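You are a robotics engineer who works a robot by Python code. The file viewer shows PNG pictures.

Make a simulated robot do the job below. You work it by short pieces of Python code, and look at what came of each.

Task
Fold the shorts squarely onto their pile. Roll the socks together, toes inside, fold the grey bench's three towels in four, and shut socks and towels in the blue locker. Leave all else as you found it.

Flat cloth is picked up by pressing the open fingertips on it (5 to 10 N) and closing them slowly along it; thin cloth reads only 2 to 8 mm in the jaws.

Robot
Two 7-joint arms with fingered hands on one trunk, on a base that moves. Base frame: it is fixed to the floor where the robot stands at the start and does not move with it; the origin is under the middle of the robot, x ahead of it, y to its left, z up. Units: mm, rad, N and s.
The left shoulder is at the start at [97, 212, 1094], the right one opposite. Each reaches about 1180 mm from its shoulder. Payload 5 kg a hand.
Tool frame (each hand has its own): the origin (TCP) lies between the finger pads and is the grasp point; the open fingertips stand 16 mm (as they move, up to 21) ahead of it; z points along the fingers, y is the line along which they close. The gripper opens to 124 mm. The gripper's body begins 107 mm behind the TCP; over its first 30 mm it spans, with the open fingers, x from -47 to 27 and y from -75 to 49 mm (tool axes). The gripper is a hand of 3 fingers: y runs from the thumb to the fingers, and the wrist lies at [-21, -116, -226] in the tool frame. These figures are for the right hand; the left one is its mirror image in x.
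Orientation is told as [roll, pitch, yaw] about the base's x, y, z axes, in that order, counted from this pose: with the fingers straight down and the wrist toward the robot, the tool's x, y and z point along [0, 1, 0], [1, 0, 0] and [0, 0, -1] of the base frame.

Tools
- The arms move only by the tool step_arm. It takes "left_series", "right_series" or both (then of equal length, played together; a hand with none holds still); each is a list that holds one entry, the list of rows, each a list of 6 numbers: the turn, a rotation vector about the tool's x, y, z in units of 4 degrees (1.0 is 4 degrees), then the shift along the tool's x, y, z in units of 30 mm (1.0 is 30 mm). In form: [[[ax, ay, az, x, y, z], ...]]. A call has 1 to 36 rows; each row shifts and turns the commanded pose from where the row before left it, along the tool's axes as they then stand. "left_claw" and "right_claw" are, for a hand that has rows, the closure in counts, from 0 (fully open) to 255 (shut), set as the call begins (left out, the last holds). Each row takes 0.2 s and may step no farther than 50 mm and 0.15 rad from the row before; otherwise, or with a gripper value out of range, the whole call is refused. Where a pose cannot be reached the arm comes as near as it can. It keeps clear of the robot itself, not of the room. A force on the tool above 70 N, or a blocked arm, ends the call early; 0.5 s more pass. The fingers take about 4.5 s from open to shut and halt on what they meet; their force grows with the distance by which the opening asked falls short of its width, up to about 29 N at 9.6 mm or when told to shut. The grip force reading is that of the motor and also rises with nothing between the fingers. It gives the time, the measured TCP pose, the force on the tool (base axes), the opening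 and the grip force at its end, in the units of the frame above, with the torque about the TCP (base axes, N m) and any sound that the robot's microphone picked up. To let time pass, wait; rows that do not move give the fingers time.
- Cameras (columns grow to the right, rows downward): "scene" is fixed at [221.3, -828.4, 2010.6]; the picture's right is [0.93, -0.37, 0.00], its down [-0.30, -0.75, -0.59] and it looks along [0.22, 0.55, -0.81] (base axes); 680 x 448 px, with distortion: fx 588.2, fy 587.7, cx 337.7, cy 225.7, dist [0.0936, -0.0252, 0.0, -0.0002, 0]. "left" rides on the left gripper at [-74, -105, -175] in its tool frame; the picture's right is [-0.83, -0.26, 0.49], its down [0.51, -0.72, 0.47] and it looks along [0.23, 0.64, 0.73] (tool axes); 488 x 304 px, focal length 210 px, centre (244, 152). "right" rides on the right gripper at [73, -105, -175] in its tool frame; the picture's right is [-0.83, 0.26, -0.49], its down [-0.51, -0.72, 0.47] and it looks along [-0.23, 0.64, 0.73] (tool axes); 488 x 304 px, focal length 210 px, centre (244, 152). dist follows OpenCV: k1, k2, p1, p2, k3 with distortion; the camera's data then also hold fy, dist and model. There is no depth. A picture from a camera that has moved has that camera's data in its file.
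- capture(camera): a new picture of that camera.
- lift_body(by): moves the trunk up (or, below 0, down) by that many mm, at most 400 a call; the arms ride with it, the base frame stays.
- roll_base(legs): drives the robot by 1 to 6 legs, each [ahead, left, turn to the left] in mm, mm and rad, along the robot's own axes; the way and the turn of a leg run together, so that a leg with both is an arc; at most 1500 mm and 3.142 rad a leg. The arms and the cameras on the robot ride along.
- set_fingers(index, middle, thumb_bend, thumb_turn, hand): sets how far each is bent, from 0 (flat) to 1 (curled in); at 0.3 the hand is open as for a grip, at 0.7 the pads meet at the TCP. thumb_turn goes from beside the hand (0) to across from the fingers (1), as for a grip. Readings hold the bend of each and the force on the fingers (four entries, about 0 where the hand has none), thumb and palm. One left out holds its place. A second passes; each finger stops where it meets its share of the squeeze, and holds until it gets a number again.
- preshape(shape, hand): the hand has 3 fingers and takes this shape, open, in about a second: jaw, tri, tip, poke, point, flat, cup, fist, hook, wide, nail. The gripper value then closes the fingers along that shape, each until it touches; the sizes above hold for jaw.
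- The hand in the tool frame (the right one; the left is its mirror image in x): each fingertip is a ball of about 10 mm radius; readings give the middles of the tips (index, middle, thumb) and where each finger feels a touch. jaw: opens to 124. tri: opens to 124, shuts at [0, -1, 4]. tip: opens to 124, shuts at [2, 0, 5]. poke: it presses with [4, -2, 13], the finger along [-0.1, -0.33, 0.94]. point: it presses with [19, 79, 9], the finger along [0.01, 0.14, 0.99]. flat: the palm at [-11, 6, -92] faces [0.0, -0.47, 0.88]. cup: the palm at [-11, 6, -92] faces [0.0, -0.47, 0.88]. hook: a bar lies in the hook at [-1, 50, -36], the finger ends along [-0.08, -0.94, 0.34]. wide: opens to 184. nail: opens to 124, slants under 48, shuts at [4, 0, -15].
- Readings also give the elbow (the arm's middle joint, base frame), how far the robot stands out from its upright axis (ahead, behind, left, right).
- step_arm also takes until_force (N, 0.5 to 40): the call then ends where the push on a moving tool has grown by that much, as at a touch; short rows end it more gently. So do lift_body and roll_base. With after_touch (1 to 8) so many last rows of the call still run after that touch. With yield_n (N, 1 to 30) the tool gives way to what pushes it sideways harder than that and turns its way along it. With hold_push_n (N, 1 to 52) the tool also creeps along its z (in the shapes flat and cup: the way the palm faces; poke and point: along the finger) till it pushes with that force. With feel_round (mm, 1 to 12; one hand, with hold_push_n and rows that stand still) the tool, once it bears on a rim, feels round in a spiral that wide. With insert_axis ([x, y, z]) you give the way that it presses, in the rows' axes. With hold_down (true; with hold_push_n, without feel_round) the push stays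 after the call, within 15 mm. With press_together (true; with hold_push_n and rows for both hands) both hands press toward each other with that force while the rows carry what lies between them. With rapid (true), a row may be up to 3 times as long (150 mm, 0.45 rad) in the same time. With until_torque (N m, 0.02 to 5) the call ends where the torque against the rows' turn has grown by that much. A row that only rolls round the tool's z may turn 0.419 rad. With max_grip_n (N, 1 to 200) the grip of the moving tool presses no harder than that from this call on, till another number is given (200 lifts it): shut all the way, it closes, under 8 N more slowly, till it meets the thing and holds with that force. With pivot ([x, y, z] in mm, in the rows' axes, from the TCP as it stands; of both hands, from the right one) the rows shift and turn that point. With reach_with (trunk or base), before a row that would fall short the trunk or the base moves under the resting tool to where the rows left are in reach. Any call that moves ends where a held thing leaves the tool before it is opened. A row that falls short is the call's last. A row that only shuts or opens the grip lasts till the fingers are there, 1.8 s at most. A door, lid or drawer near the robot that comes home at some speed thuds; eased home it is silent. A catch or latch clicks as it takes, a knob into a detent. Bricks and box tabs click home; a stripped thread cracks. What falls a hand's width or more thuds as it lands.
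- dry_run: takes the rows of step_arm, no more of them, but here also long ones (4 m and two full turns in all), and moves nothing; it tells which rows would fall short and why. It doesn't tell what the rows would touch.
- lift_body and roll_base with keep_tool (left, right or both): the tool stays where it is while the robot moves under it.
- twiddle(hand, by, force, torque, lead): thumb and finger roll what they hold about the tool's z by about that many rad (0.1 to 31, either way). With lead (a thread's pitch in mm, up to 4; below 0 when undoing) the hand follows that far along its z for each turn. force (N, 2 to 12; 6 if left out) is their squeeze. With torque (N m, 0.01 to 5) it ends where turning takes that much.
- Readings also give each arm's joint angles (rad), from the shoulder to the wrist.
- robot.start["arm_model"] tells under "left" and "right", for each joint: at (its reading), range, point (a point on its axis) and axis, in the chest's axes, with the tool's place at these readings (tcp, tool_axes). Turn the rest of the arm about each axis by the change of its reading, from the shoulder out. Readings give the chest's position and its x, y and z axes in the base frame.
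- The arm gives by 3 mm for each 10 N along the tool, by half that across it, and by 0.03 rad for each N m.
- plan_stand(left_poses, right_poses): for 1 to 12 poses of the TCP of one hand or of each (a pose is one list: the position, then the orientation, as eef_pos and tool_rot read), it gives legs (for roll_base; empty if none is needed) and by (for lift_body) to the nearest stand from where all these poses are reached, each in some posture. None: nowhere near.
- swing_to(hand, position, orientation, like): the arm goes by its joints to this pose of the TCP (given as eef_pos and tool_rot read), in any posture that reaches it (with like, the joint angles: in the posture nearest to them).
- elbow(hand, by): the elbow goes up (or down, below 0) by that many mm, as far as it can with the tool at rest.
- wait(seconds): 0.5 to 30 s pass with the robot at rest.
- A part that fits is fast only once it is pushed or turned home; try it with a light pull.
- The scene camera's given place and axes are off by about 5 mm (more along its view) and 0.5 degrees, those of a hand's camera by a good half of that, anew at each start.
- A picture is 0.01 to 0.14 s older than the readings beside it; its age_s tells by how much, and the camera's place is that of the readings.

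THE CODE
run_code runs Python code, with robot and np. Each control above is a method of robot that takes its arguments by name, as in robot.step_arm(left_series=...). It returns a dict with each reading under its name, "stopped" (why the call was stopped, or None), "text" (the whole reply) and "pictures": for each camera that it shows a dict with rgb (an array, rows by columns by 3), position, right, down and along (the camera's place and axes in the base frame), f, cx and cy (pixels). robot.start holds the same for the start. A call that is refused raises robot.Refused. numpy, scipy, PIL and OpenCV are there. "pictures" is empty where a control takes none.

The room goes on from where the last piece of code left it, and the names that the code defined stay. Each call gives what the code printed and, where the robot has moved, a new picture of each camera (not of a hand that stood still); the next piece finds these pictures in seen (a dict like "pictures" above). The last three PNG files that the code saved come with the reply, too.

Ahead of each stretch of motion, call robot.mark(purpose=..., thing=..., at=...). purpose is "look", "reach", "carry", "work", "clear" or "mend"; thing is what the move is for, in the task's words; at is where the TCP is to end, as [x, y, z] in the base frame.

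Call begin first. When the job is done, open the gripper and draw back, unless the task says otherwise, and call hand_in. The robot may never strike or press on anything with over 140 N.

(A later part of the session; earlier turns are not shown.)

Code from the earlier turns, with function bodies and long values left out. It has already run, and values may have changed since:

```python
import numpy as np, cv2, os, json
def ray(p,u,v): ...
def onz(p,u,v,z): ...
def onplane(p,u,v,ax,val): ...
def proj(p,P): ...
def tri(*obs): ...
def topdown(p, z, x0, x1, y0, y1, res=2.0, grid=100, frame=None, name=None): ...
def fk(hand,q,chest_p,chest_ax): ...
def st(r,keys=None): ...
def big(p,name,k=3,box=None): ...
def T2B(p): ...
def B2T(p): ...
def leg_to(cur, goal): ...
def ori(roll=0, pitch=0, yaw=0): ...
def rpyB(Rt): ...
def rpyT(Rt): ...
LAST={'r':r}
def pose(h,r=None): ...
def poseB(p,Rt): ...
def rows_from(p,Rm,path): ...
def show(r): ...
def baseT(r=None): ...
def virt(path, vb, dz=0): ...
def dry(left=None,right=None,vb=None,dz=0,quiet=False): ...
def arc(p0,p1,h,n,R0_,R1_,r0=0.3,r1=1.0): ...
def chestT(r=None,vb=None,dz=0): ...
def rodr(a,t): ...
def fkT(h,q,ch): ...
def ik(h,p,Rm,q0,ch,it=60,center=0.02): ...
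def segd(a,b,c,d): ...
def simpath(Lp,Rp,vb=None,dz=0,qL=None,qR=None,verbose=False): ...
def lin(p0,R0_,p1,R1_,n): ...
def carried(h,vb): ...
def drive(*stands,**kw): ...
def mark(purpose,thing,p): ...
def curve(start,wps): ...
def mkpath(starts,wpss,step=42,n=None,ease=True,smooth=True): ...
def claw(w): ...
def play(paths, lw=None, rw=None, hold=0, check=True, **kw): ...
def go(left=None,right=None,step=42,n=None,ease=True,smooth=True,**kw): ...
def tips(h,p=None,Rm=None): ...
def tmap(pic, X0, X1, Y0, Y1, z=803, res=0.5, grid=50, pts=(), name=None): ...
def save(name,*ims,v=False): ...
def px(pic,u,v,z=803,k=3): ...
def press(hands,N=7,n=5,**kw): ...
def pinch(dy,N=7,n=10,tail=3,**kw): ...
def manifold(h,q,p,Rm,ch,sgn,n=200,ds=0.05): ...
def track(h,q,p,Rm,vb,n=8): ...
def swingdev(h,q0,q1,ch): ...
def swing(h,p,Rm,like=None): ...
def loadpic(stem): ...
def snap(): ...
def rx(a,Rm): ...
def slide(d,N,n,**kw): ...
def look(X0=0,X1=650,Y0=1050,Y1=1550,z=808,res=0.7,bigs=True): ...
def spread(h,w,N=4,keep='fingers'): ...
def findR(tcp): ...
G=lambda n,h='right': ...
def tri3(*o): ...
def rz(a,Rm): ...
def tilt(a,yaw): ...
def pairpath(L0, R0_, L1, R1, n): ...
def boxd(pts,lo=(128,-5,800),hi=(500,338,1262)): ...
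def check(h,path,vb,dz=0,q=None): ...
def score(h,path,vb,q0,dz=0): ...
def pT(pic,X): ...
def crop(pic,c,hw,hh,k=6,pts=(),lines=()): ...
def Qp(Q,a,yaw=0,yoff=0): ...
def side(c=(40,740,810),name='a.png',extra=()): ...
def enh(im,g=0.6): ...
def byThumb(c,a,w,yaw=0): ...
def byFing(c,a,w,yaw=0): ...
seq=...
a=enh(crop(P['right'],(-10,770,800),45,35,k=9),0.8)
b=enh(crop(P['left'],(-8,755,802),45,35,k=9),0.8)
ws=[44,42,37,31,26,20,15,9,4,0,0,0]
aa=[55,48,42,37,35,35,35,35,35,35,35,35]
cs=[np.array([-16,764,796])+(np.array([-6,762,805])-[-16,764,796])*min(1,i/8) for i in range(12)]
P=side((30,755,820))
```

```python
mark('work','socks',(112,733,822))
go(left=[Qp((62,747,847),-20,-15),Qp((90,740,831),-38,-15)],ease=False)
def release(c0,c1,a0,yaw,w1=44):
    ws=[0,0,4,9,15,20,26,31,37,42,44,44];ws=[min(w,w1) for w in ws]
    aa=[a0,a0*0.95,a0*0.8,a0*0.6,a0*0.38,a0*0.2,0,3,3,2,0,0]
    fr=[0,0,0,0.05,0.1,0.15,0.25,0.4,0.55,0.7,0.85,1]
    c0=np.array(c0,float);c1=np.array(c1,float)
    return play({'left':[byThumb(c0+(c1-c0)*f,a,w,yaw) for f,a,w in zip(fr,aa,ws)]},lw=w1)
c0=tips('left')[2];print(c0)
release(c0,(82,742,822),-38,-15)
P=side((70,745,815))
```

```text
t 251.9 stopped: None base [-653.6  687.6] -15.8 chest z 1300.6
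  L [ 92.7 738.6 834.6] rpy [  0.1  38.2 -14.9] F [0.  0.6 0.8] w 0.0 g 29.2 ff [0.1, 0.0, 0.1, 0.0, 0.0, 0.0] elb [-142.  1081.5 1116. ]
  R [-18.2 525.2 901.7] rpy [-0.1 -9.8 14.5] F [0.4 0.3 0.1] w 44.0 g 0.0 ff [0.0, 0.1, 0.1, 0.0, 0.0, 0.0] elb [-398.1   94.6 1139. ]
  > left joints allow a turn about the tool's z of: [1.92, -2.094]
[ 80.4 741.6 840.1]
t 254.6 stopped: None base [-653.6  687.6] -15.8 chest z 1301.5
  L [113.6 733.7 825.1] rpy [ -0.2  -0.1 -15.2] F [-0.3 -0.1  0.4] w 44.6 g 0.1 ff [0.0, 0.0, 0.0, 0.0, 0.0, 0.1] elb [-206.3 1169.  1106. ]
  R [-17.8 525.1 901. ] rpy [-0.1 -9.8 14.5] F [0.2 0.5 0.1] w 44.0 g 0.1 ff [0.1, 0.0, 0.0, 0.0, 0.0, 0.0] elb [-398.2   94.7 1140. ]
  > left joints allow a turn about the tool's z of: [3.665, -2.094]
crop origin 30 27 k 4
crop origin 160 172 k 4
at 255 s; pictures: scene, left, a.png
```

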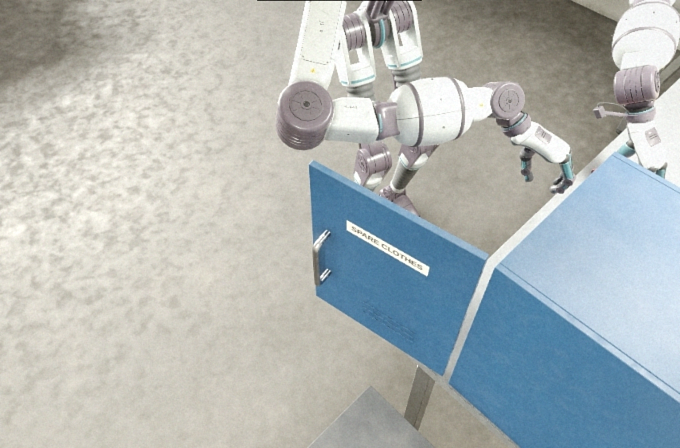

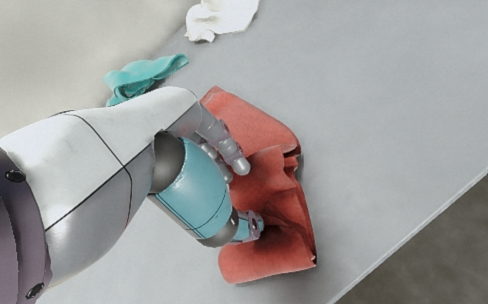

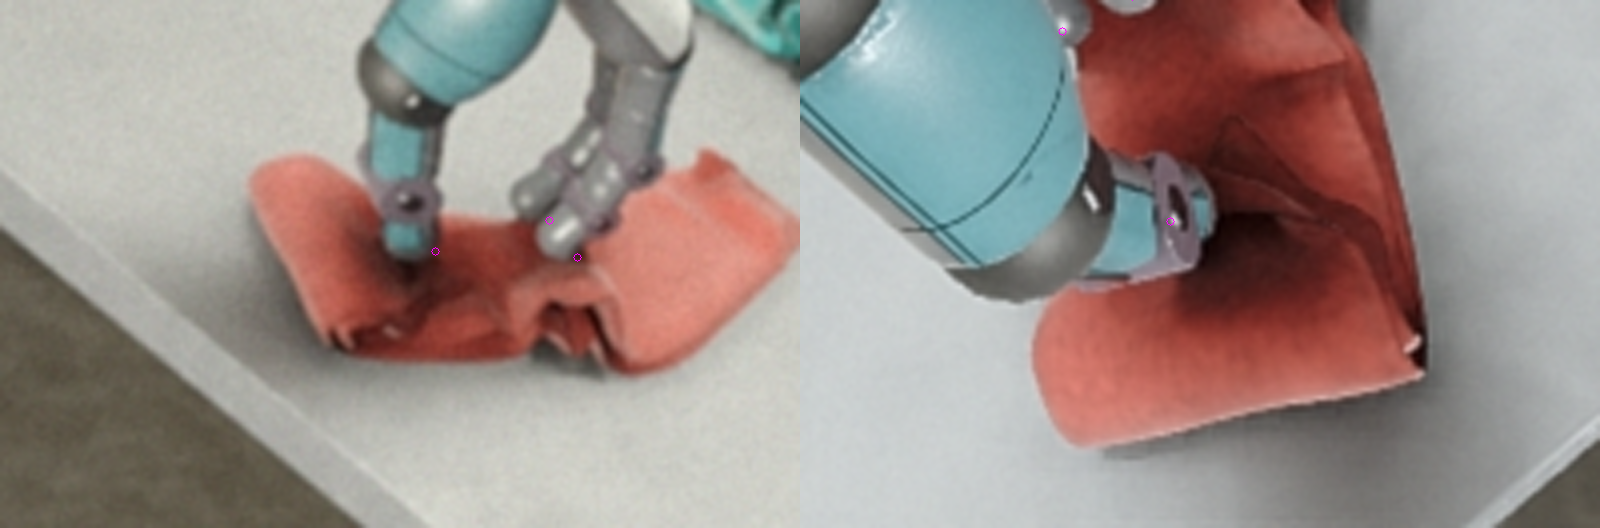

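```python
def maps(P,X0=-50,X1=330,Y0=620,Y1=850,z=810,res=0.6,name='b.png'):
    save(name,tmap(P['left'],X0,X1,Y0,Y1,z=z,res=res,pts=tips('left')),tmap(P['right'],X0,X1,Y0,Y1,z=z,res=res,pts=tips('left')))
maps(P,X1=400)
```

```text
at 255 s; pictures: b.png
```

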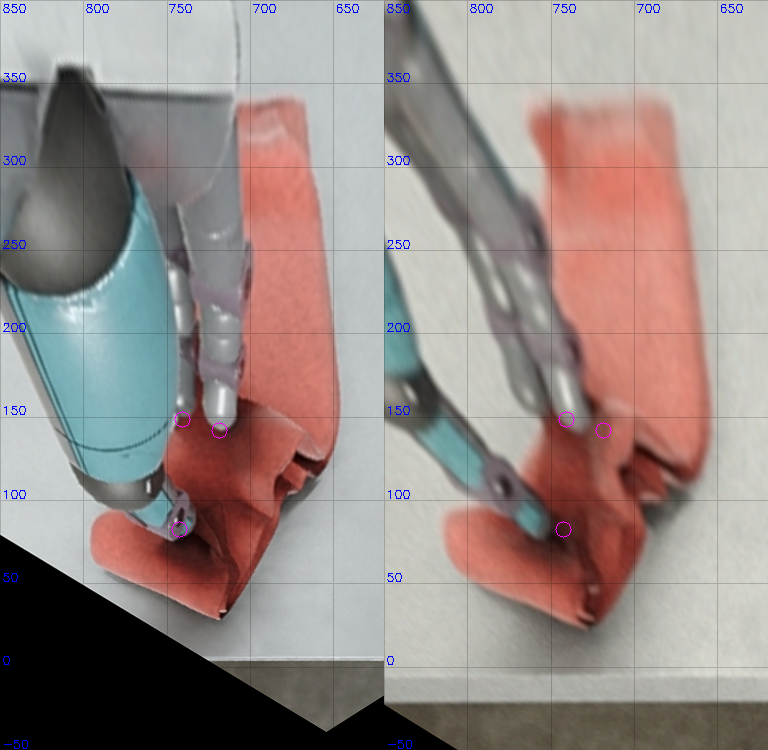

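```python
press(['left'],7,5)
p,Rm=pose('left')
q,Rq=byThumb((16,748,p[2]-4),0,44,-9)
go(left=[(q,Rq)],n=8,hold_push_n=6)
p,Rm=pose('left')
play({'left':[(p+[-1,0,6],Rm),(p+[-3,0,13],Rm)]})
P=side((10,748,810));maps(P,X1=330)
```

```text
t 256.2 stopped: None base [-653.6  687.6] -15.8 chest z 1301.7
  L [113.3 733.2 821.2] rpy [ -0.2   0.1 -15.2] F [-1.1  0.   8.4] w 42.0 g 0.0 ff [0.1, 0.0, 0.0, 0.1, 0.0, 0.0] elb [-206.9 1167.8 1104.1]
  R [-18.4 525.  901.2] rpy [-0.1 -9.8 14.5] F [0.3 0.6 0.3] w 44.0 g 0.1 ff [0.1, 0.0, 0.1, 0.0, 0.0, 0.0] elb [-398.2   94.7 1140. ]
  > left joints allow a turn about the tool's z of: [3.665, -2.094]
t 258.4 stopped: None base [-653.6  687.6] -15.8 chest z 1301.6
  L [ 48.4 742.5 821.4] rpy [ 0.  -0.1 -9. ] F [1.3 0.1 6.2] w 43.6 g 0.0 ff [0.0, 0.0, 0.0, 0.1, 0.0, 0.0] elb [-230.6 1188.5 1095.8]
  R [-18.1 524.9 901.1] rpy [-0.1 -9.8 14.5] F [0.2 0.6 0.2] w 44.0 g 0.0 ff [0.1, 0.0, 0.2, 0.0, 0.1, 0.1] elb [-398.2   94.7 1140. ]
  > left joints allow a turn about the tool's z of: [4.014, -1.745]
t 259.3 stopped: None base [-653.6  687.6] -15.8 chest z 1301.5
  L [ 44.9 743.3 831.1] rpy [-0.  -0.3 -9. ] F [ 0.   0.1 -0.4] w 45.8 g 0.1 ff [0.1, 0.0, 0.0, 0.0, 0.0, 0.0] elb [-231.8 1191.4 1100.1]
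  R [-17.9 525.  901.4] rpy [-0.1 -9.8 14.5] F [0.3 0.5 0.3] w 44.0 g 0.1 ff [0.1, 0.0, 0.1, 0.0, 0.1, 0.0] elb [-398.2   94.7 1140. ]
  > left joints allow a turn about the tool's z of: [4.014, -1.745]
crop origin 0 40 k 4
crop origin 162 166 k 4
at 260 s; pictures: scene, left, a.png, b.png
```

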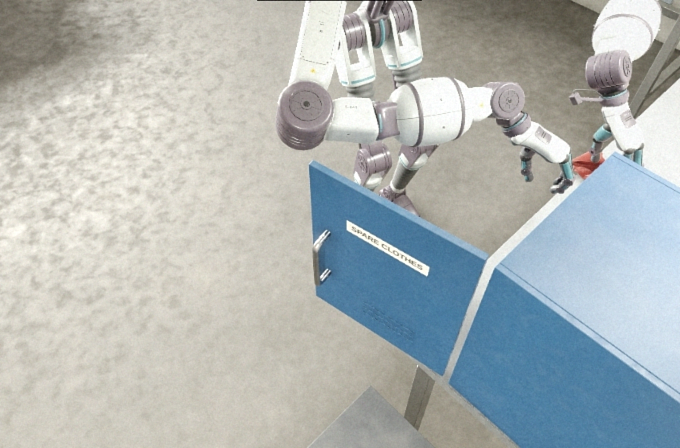

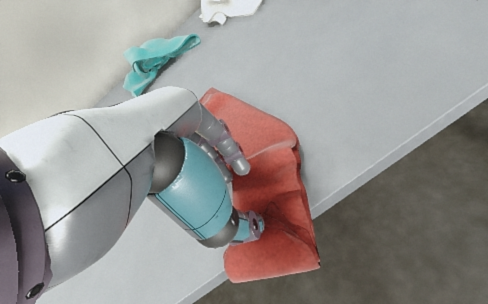

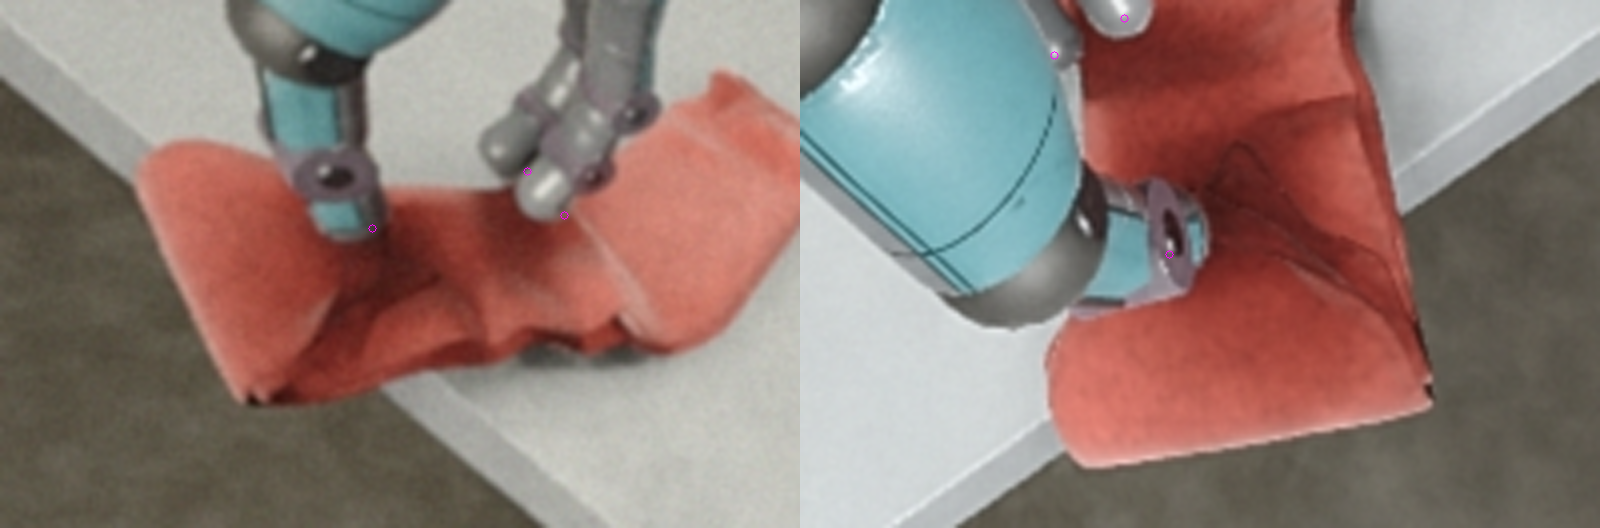

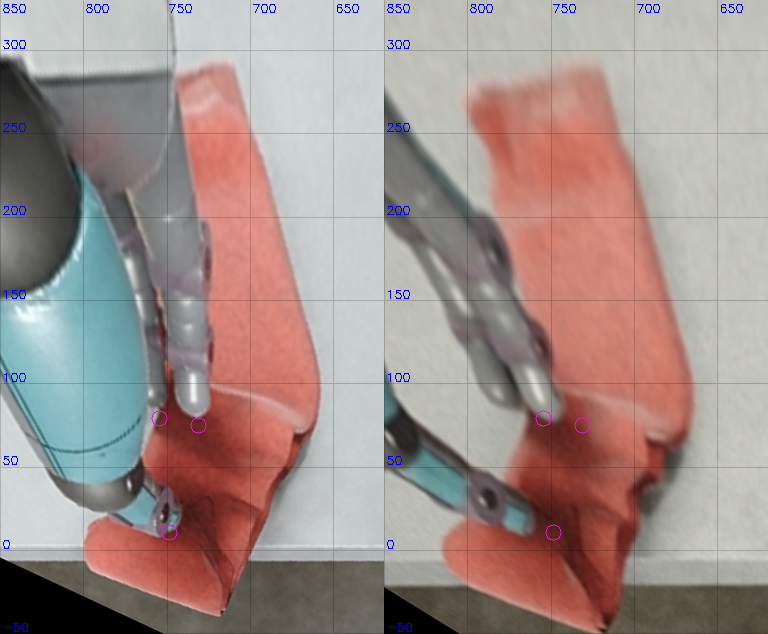

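```python
mark('reach','socks',(-8,750,812))
go(left=[((30,746,850),tilt(6,-12))],ease=False)
P=side((10,748,810))
```

```text
t 260.3 stopped: None base [-653.6  687.6] -15.8 chest z 1301.6
  L [ 29.7 746.2 850.5] rpy [  0.2  -6.2 -11.9] F [ 0.3  0.2 -0.1] w 44.8 g 0.0 ff [0.1, 0.0, 0.0, 0.0, 0.0, 0.0] elb [-247.5 1210.9 1106.9]
  R [-18.2 525.1 901.6] rpy [-0.1 -9.8 14.5] F [0.4 0.6 0. ] w 44.0 g 0.0 ff [0.0, 0.0, 0.0, 0.1, 0.1, 0.1] elb [-398.2   94.7 1140. ]
  > left joints allow a turn about the tool's z of: [4.189, -1.047]
crop origin 0 40 k 4
crop origin 166 159 k 4
at 260 s; pictures: scene, left, a.png
```

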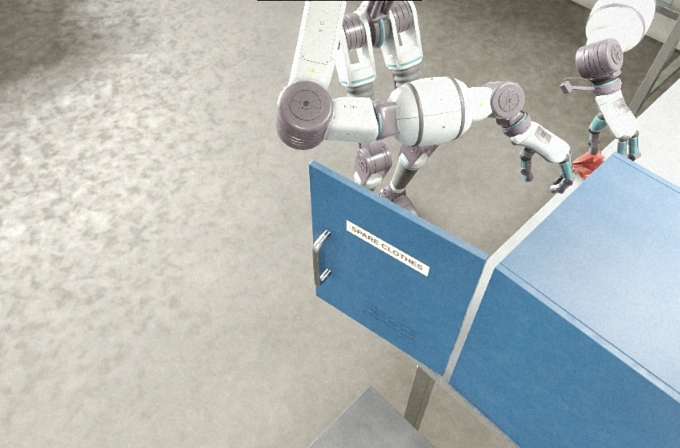

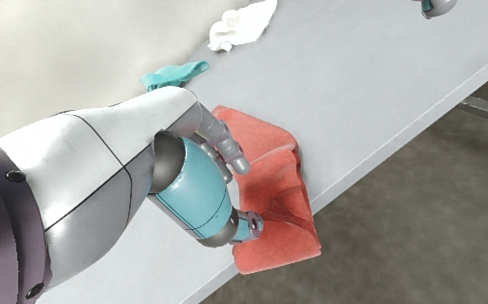

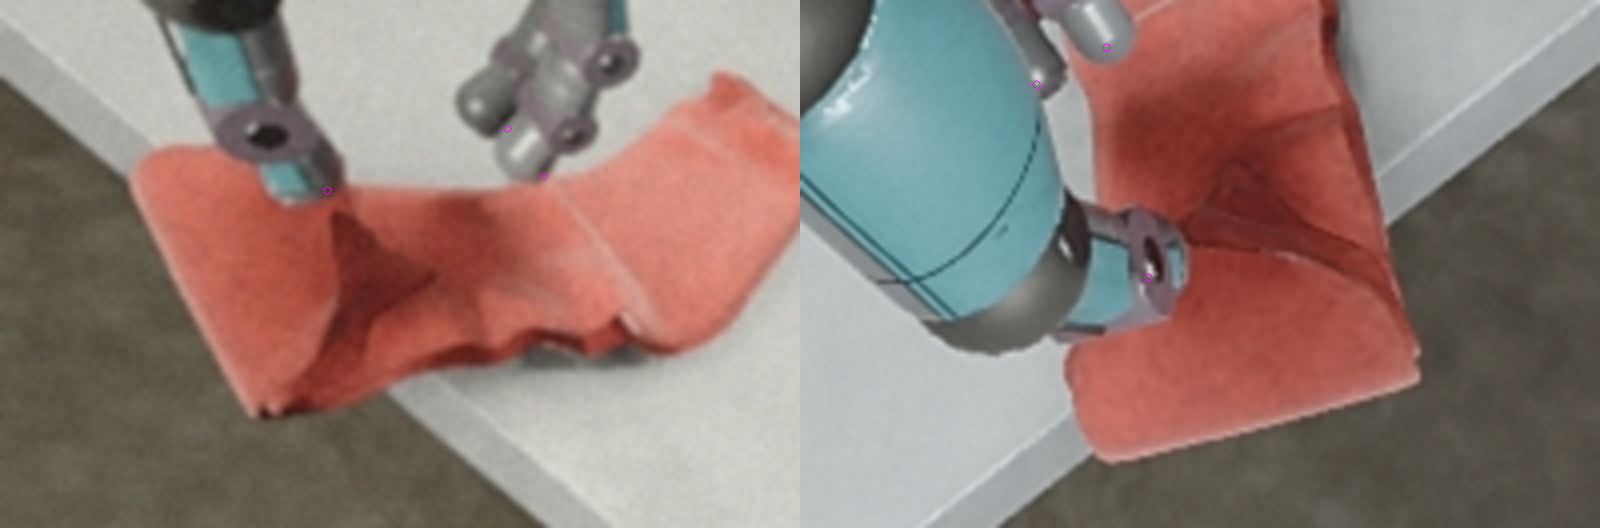

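```python
go(left=[byThumb((-42,767,832),25,44,-17),byThumb((-50,769,798),50,44,-20),byThumb((-36,763,778),60,44,-20),Qp((-4,750,808),62,-20)],step=30)
P=side((0,750,810))
```

```text
t 262.9 stopped: None base [-653.6  687.6] -15.8 chest z 1301.9
  L [ -7.8 750.3 810.3] rpy [ -0.  -61.7 -20.2] F [ 0.6  0.4 -0.5] w 44.6 g 0.1 ff [0.1, 0.0, 0.0, 0.1, 0.0, 0.1] elb [-351.9 1230.4 1026.1]
  R [-17.8 525.  901.2] rpy [-0.1 -9.8 14.5] F [ 0.3  0.3 -0.2] w 44.0 g 0.1 ff [0.0, 0.1, 0.1, 0.1, 0.0, 0.1] elb [-398.2   94.7 1140. ]
  > left joints allow a turn about the tool's z of: [1.396, -3.665]
crop origin 0 42 k 4
crop origin 142 130 k 4
at 263 s; pictures: scene, left, a.png
```

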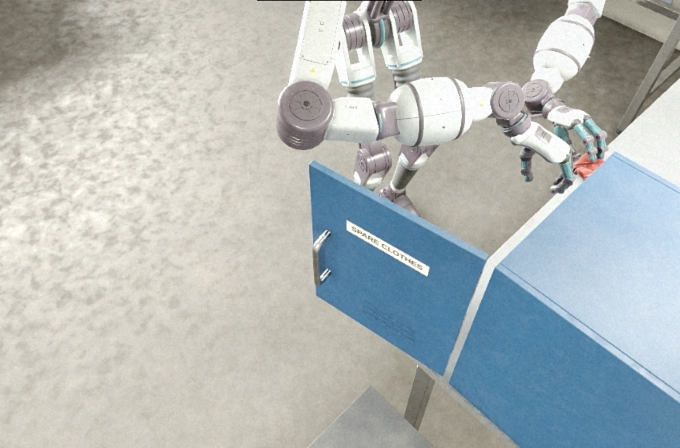

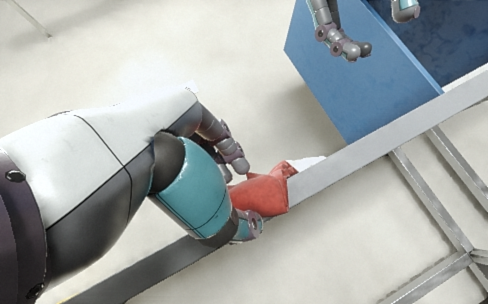

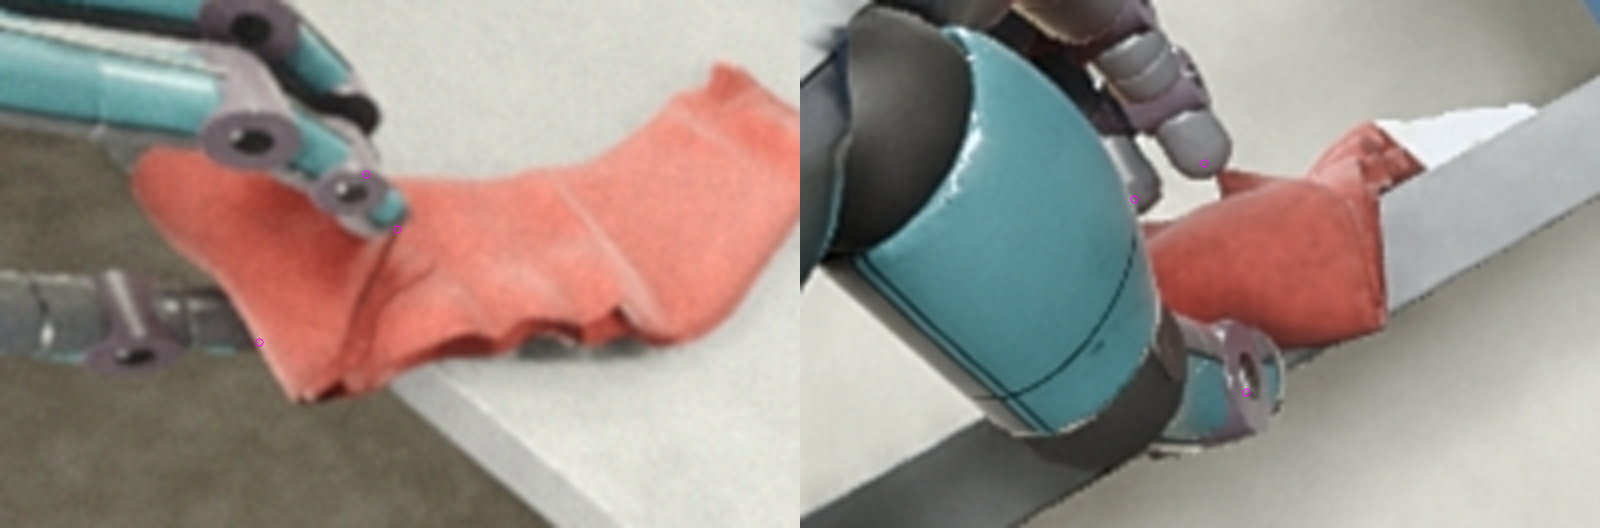

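```python
mark('work','socks',(-5,750,811))
play({'left':[byThumb(c,62,44,-20) for c in((-19,755,772),(-14,754,767),(-8,752,768))]})
ws=[44,42,37,31,26,20,15,9,4,2,2,2]
cs=[(-7,752,771),(-7,752,775),(-7,752,780),(-8,752,785),(-9,752,789),(-9,752,793),(-9,752,796),(-8,752,797),(-8,752,798),(-8,752,798),(-8,752,798),(-8,752,798)]
play({'left':[byThumb(c,62,w,-20) for c,w in zip(cs,ws)]},lw=0)
P=side((0,750,810));print(LAST['r']['left_fingertips'])
```

```text
t 263.9 stopped: None base [-653.6  687.6] -15.8 chest z 1301.9
  L [  3.7 748.7 797.7] rpy [ -0.4 -62.1 -19.3] F [-0.1  0.3 -0.8] w 44.8 g 0.2 ff [0.0, 0.0, 0.0, 0.0, 1.0, 0.0] elb [-350.3 1220.9 1016.2]
  R [-17.8 525.2 901.1] rpy [-0.1 -9.8 14.5] F [ 0.3  0.2 -0.2] w 44.0 g 0.1 ff [0.0, 0.0, 0.0, 0.0, 0.0, 0.0] elb [-398.2   94.7 1140. ]
  > left joints allow a turn about the tool's z of: [1.396, -3.665]
t 266.9 stopped: None base [-653.6  687.6] -15.8 chest z 1302.1
  L [ -7.6 751.2 813.5] rpy [ -0.  -62.1 -20.2] F [ 0.4 -0.3  7.3] w 0.0 g 28.8 ff [0.0, 0.1, 0.1, 0.0, 0.0, 0.1] elb [-350.8 1231.  1028.1]
  R [-18.3 525.  900.9] rpy [-0.1 -9.8 14.5] F [0.4 0.3 0.2] w 44.0 g 0.1 ff [0.0, 0.1, 0.0, 0.1, 0.0, 0.1] elb [-398.2   94.7 1140. ]
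  > left joints allow a turn about the tool's z of: [1.396, -3.665]
crop origin 0 41 k 4
crop origin 144 132 k 4
[[-8.7, 1.7, 5.2], [16.2, 1.4, 4.7], [-2.4, -19.4, 1.6]]
at 267 s; pictures: scene, left, a.png
```

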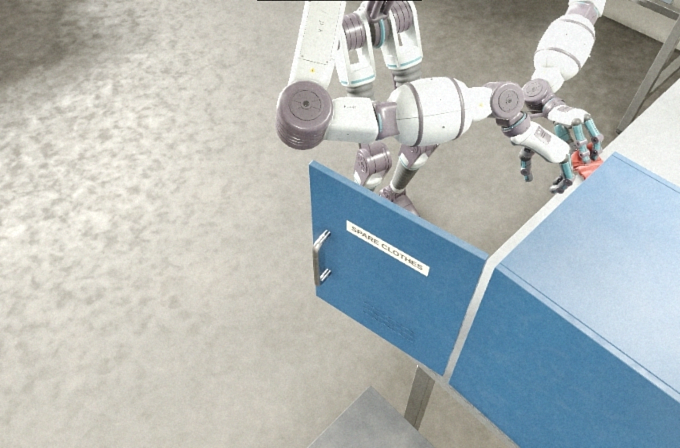

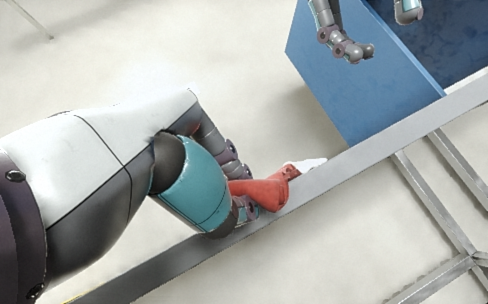

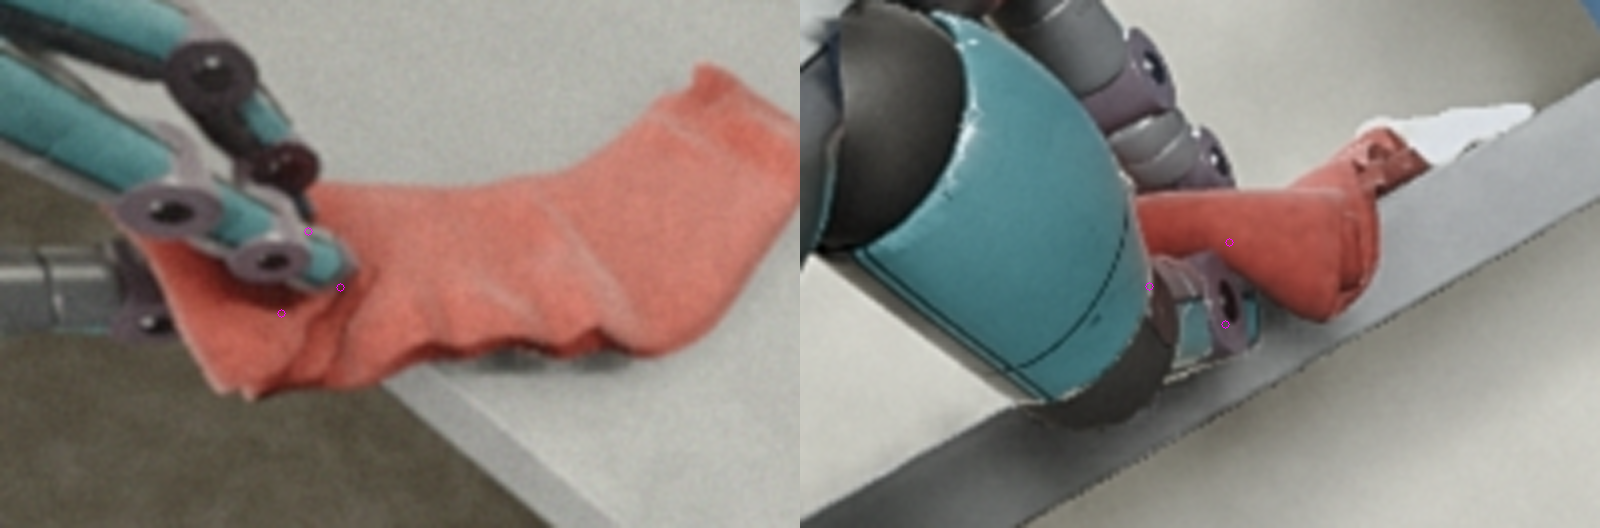

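```python
def flip(Q0,D,yaw,zend=830,a1=-42,yoff=6,side_=0):
    d=np.array([np.cos(np.radians(yaw)),np.sin(np.radians(yaw)),0]);nrm=np.array([-d[1],d[0],0]);Q0=np.array(Q0,float)
    w=[]
    for f,z,a in((0.1,0.7,42),(0.31,1.2,15),(0.66,1.3,-15),(1,1,a1)):
        q=Q0+d*D*f+nrm*side_*f;q[2]=Q0[2]+(zend-Q0[2])*z;w.append(Qp(q,a,yaw,yoff))
    return go(left=w,step=30)
mark('work','socks',(80,720,826))
flip((-8,751,804),62,-20)
P=side((45,735,820));print(tips('left'))
```

```text
t 270.7 stopped: None base [-653.6  687.6] -15.8 chest z 1301.4
  L [ 58.2 727.2 826. ] rpy [  0.3  42.1 -19.9] F [-0.4  0.3  0.5] w 0.0 g 29.0 ff [0.0, 0.0, 0.1, 0.0, 0.1, 0.1] elb [-138.8 1076.1 1118. ]
  R [-17.7 525.  901.1] rpy [-0.1 -9.8 14.5] F [0.2 0.3 0.1] w 44.0 g 0.2 ff [0.0, 0.0, 0.1, 0.0, 0.0, 0.0] elb [-398.2   94.7 1140. ]
  > left joints allow a turn about the tool's z of: [1.92, -2.094]
crop origin 22 34 k 4
crop origin 148 141 k 4
[[ 53.3 719.1 822.5]
 [ 60.6 743.9 825.8]
 [ 41.3 732.5 837.3]]
at 271 s; pictures: scene, left, a.png
```

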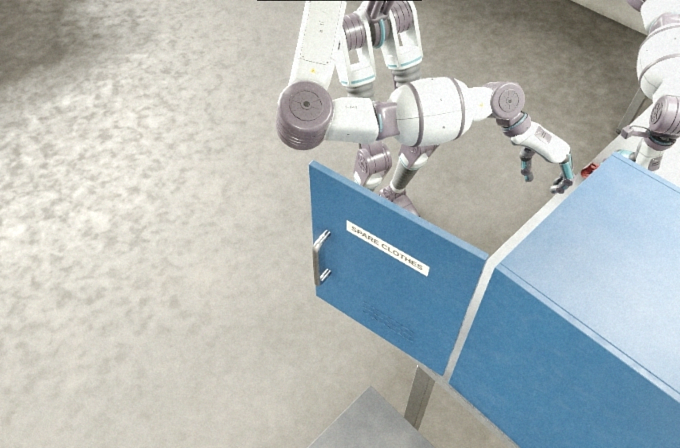

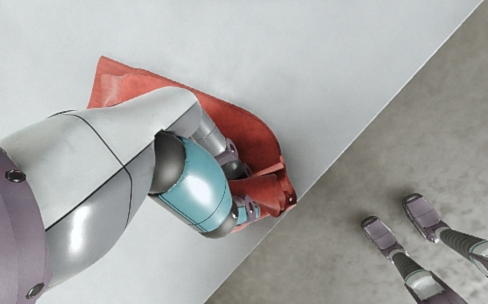

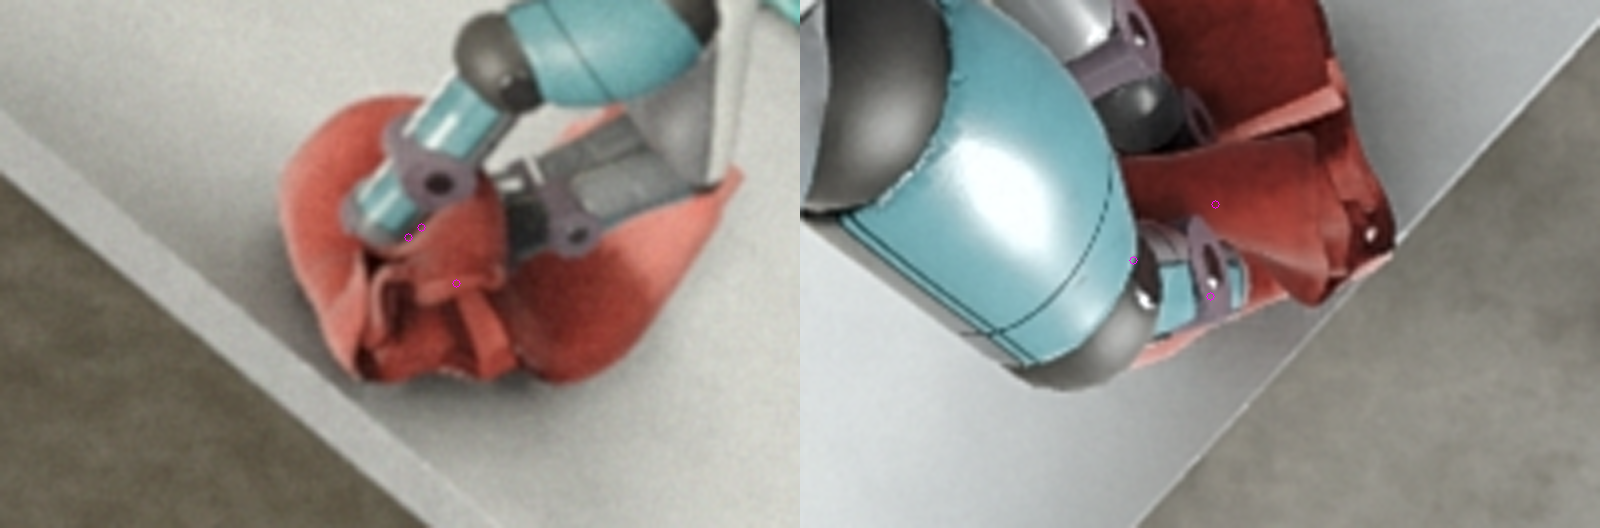

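```python
release(tips('left')[2],(47,730,825),-42,-20)
P=side((55,730,815));maps(P,X1=330)
```

```text
Traceback (most recent call last):
  File "code97", line 1, in <module>
    release(tips('left')[2],(47,730,825),-42,-20)
    ~~~~~~~^^^^^^^^^^^^^^^^^^^^^^^^^^^^^^^^^^^^^^
  File "code90", line 8, in release
    return play({'left':[byThumb(c0+(c1-c0)*f,a,w,yaw) for f,a,w in zip(fr,aa,ws)]},lw=w1)
  File "code18", line 46, in play
    r=robot.step_arm(**a,**kw);LAST['r']=r;HIST.append(r)
Refused: row 5 steps farther than a row can; nothing moved
at 271 s; pictures: scene
```

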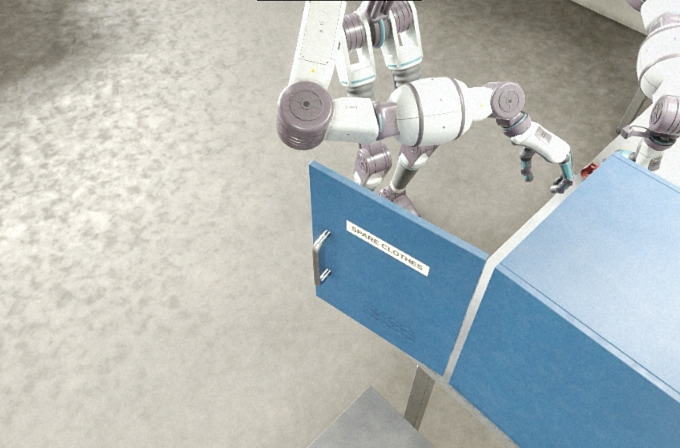

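```python
def release(c1,a0,yaw,w1=44):
    c0=tips('left')[2];w0=LAST['r']['left_width'];p0,_=pose('left')
    ws=np.minimum(np.maximum(w0,w0+np.array([0,0,4,9,15,20,26,31,37,42,44,44])),w1)
    aa=a0*np.array([1,0.98,.87,.72,.55,.38,.22,.09,0.02,0,0,0])
    fr=[0,0,0,0.03,0.07,0.13,0.22,0.36,0.52,0.68,0.85,1]
    off=p0-byThumb(c0,a0,w0,yaw)[0];dec=[1,1,0.75,0.45,0.2,0,0,0,0,0,0,0]
    c1=np.array(c1,float);seq=[]
    for f,a,w,k in zip(fr,aa,ws,dec):
        p,Rm=byThumb(c0+(c1-c0)*f,a,w,yaw);seq.append((p+off*k,Rm))
    return play({'left':seq},lw=w1)
release((47,730,825),-42,-20)
P=side((55,730,815));maps(P,X1=330)
```

```text
t 273.7 stopped: None base [-653.6  687.6] -15.8 chest z 1302.4
  L [ 77.2 718.9 828.6] rpy [  0.   0. -20.] F [-0.1  0.3 -0.6] w 45.0 g 0.1 ff [0.0, 0.1, 0.0, 0.0, 0.0, 0.0] elb [-210.  1175.6 1113. ]
  R [-17.6 525.  901.1] rpy [-0.1 -9.8 14.5] F [0.3 0.2 0. ] w 44.0 g 0.1 ff [0.0, 0.0, 0.0, 0.1, 0.1, 0.0] elb [-398.    94.7 1141.1]
  > left joints allow a turn about the tool's z of: [3.665, -2.094]
crop origin 29 36 k 4
crop origin 152 156 k 4
at 274 s; pictures: scene, left, a.png, b.png
```

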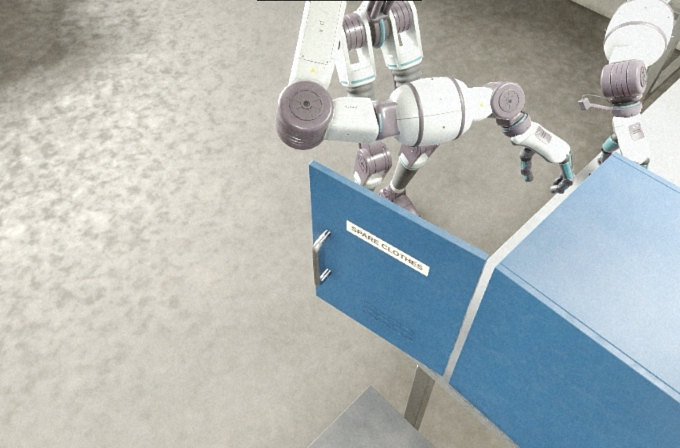

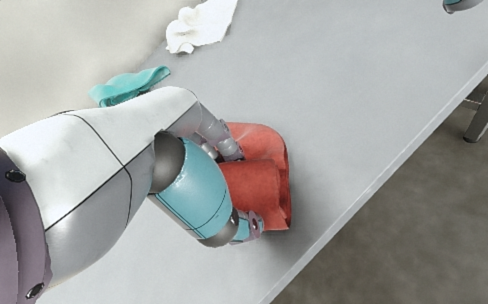

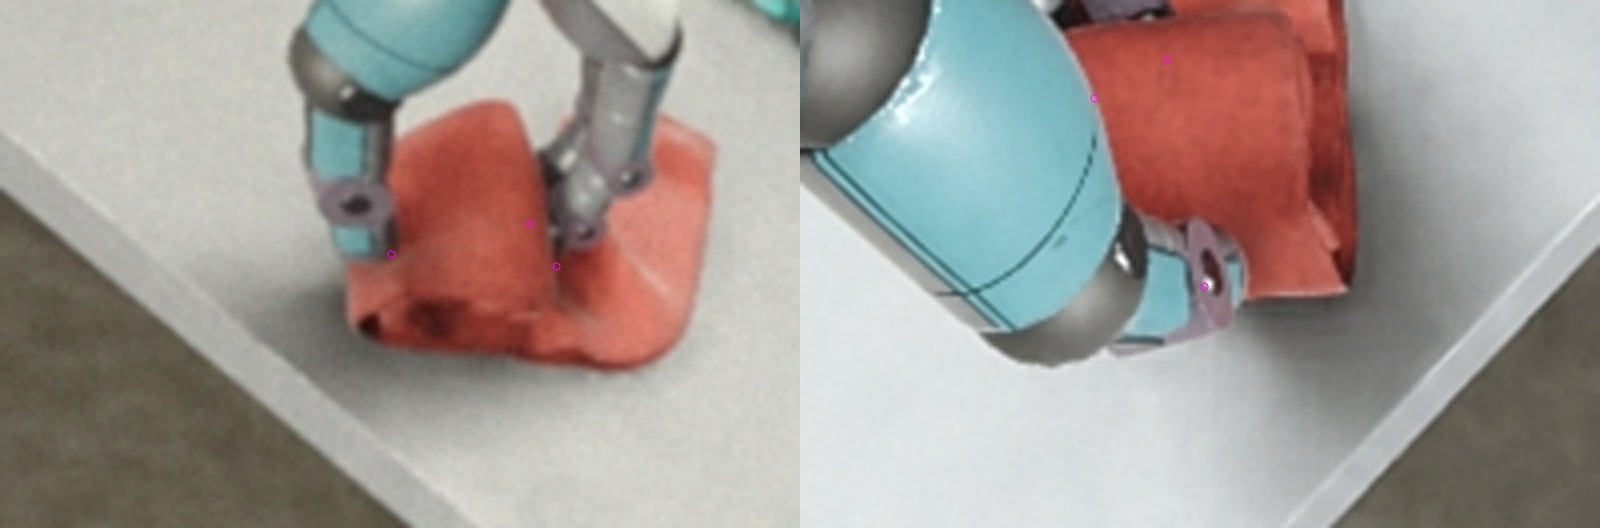

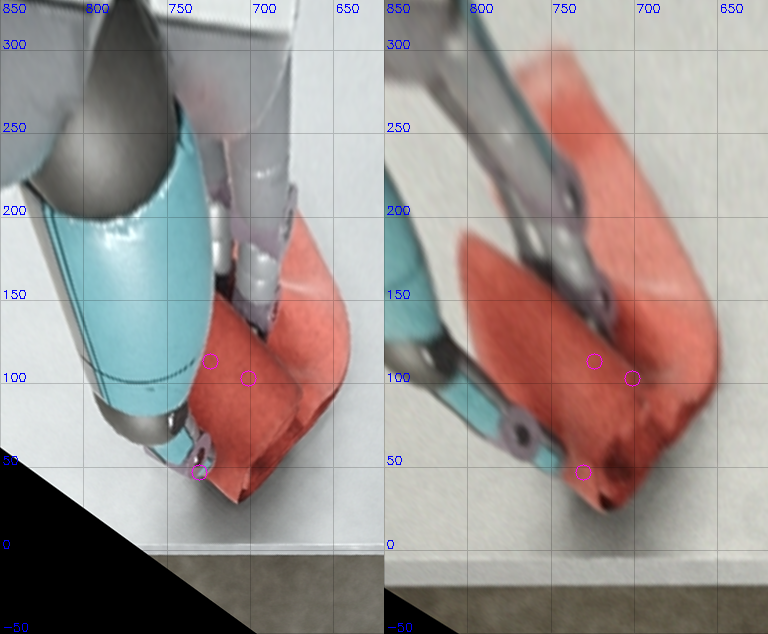

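```python
p,Rm=pose('left')
d=np.array([np.cos(np.radians(-30)),np.sin(np.radians(-30)),0])
seq=[(p+d*a+[0,0,z],tilt(0,y)) for a,z,y in((2,0,-20),(6,0,-22),(12,1,-24),(19,3,-26),(26,8,-28),(30,16,-30),(31,26,-31),(28,34,-32))]
play({'left':seq},lw=66)
P=side((80,720,815));maps(P,X1=330)
```

```text
t 275.8 stopped: None base [-653.6  687.6] -15.8 chest z 1301.2
  L [102.3 705.  863.6] rpy [ -0.2  -0.1 -31.9] F [-0.2  0.3 -0.4] w 63.2 g 0.1 ff [0.0, 0.0, 0.1, 0.1, 0.0, 0.0] elb [-194.2 1172.7 1136.9]
  R [-17.7 525.1 901.4] rpy [-0.1 -9.8 14.5] F [0.4 0.1 0. ] w 44.0 g 0.1 ff [0.1, 0.1, 0.0, 0.0, 0.0, 0.0] elb [-398.4   94.4 1140. ]
  > left joints allow a turn about the tool's z of: [3.491, -2.269]
crop origin 47 36 k 4
crop origin 169 164 k 4
at 276 s; pictures: scene, left, a.png, b.png
```

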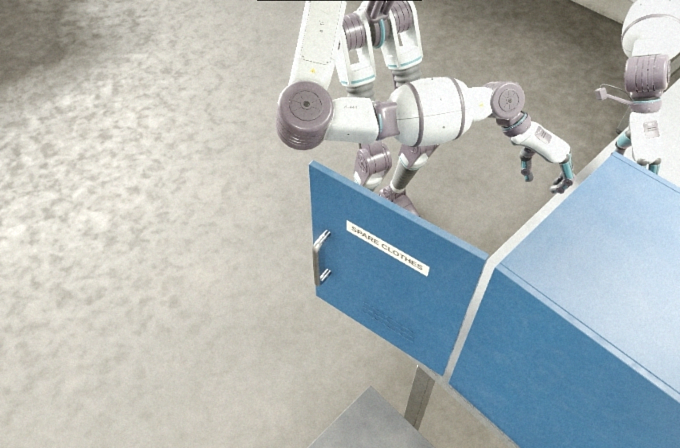

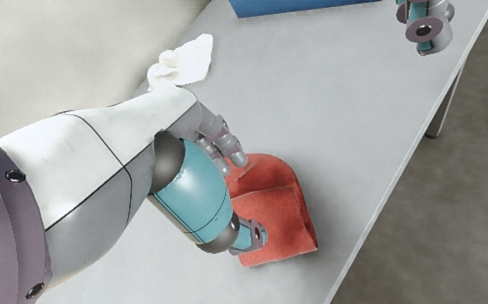

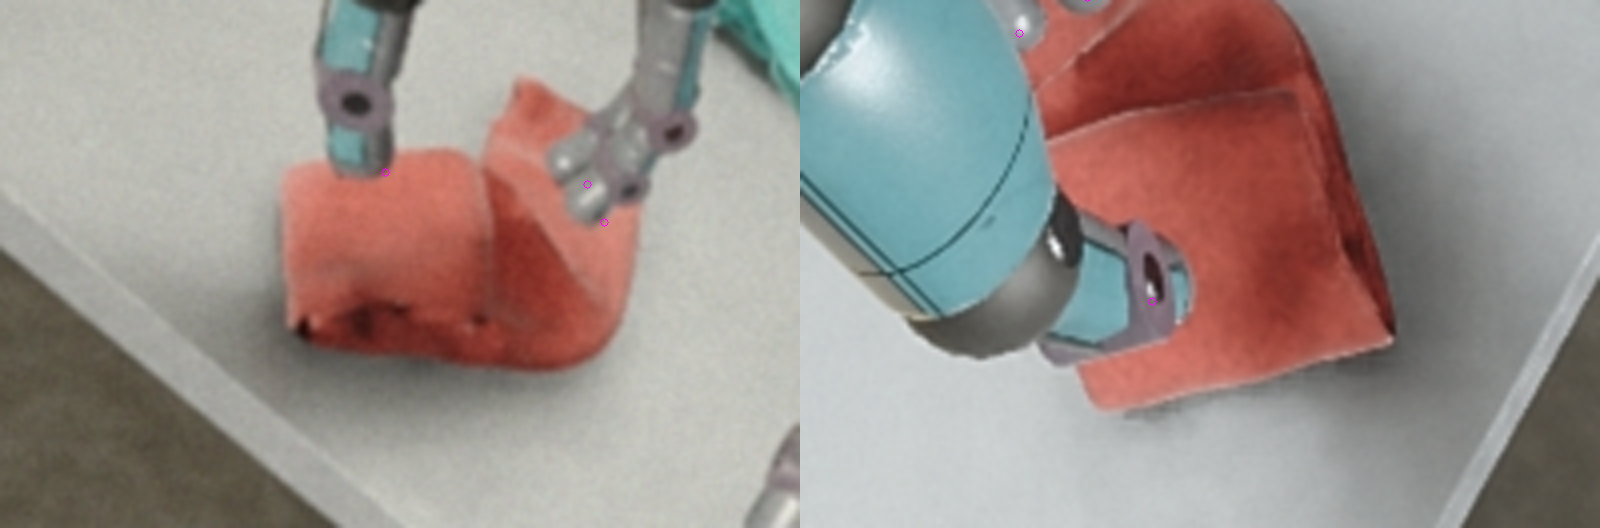

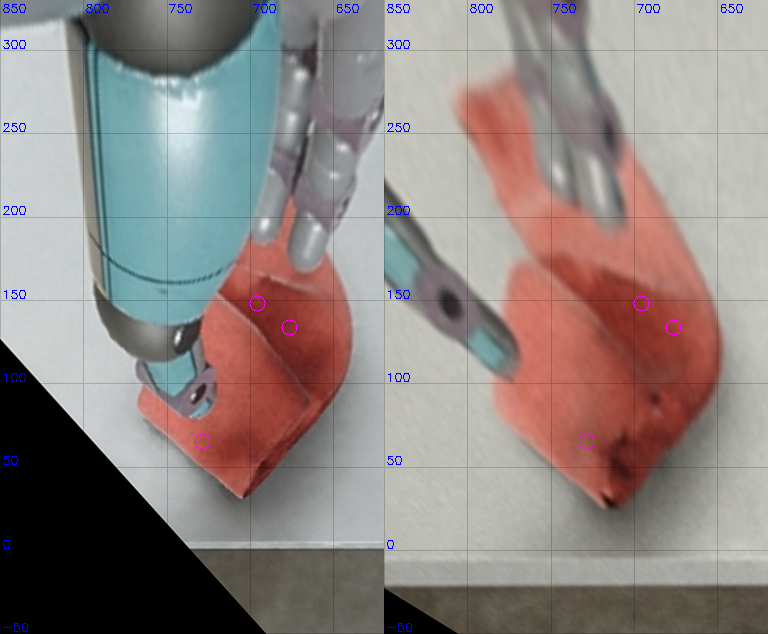

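```python
mark('work','socks',(-20,740,825))
go(left=[byFing((108,692,856),0,66,-37),byFing((94,704,838),0,66,-40),byFing((93,705,826),0,66,-40)],step=25)
press(['left'],4,3)
zf=tips('left')[:2,2].mean();print(zf,tips('left'))
go(left=[byFing((16,722,zf),0,66,-18)],n=9,hold_push_n=4)
P=side((10,730,815));maps(P,X0=-70,X1=300,Y1=880)
```

```text
t 276.8 stopped: None base [-653.4  687.5] -15.8 chest z 1301.3
  L [ 60.1 731.9 831.2] rpy [  0.2   0.1 -39.7] F [-0.1 -0.4  0.8] w 63.2 g 0.0 ff [0.0, 0.1, 0.0, 0.0, 0.1, 0.0] elb [-222.9 1205.1 1139. ]
  R [-17.2 524.7 901.1] rpy [-0.1 -9.8 14.5] F [0.5 0.3 0.1] w 44.0 g 0.0 ff [0.0, 0.0, 0.0, 0.0, 0.0, 0.1] elb [-398.4   94.4 1140. ]
  > left joints allow a turn about the tool's z of: [3.491, -2.443]
t 277.7 stopped: None base [-653.6  687.6] -15.8 chest z 1301.2
  L [ 59.7 732.8 827.1] rpy [  0.2   0.  -39.7] F [ 0.  -0.2  2. ] w 66.0 g 0.0 ff [0.0, 0.1, 0.1, 0.1, 0.1, 0.0] elb [-224.2 1204.5 1137. ]
  R [-17.7 525.  901.1] rpy [-0.1 -9.8 14.5] F [0.  0.3 0.1] w 44.0 g 0.1 ff [0.1, 0.0, 0.1, 0.0, 0.0, 0.0] elb [-398.4   94.4 1140. ]
  > left joints allow a turn about the tool's z of: [3.491, -2.443]
822.1121724817582 [[ 87.8 699.2 822.2]
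 [103.4 717.5 822. ]
 [ 25.7 760.9 823.9]]
t 280.1 stopped: None base [-653.6  687.6] -15.8 chest z 1301.2
  L [-24.1 735.5 825.5] rpy [  0.   -0.3 -18.5] F [1.2 0.3 4.1] w 66.0 g 0.1 ff [0.0, 0.0, 0.0, 0.0, 0.1, 0.1] elb [-251.3 1214.7 1106.7]
  R [-17.9 525.  901.2] rpy [-0.1 -9.8 14.5] F [0.1 0.6 0.2] w 44.0 g 0.0 ff [0.1, 0.0, 0.1, 0.0, 0.0, 0.0] elb [-398.4   94.4 1140. ]
  > left joints allow a turn about the tool's z of: [4.189, -1.745]
crop origin 2 46 k 4
crop origin 134 109 k 4
at 280 s; pictures: scene, left, a.png, b.png
```

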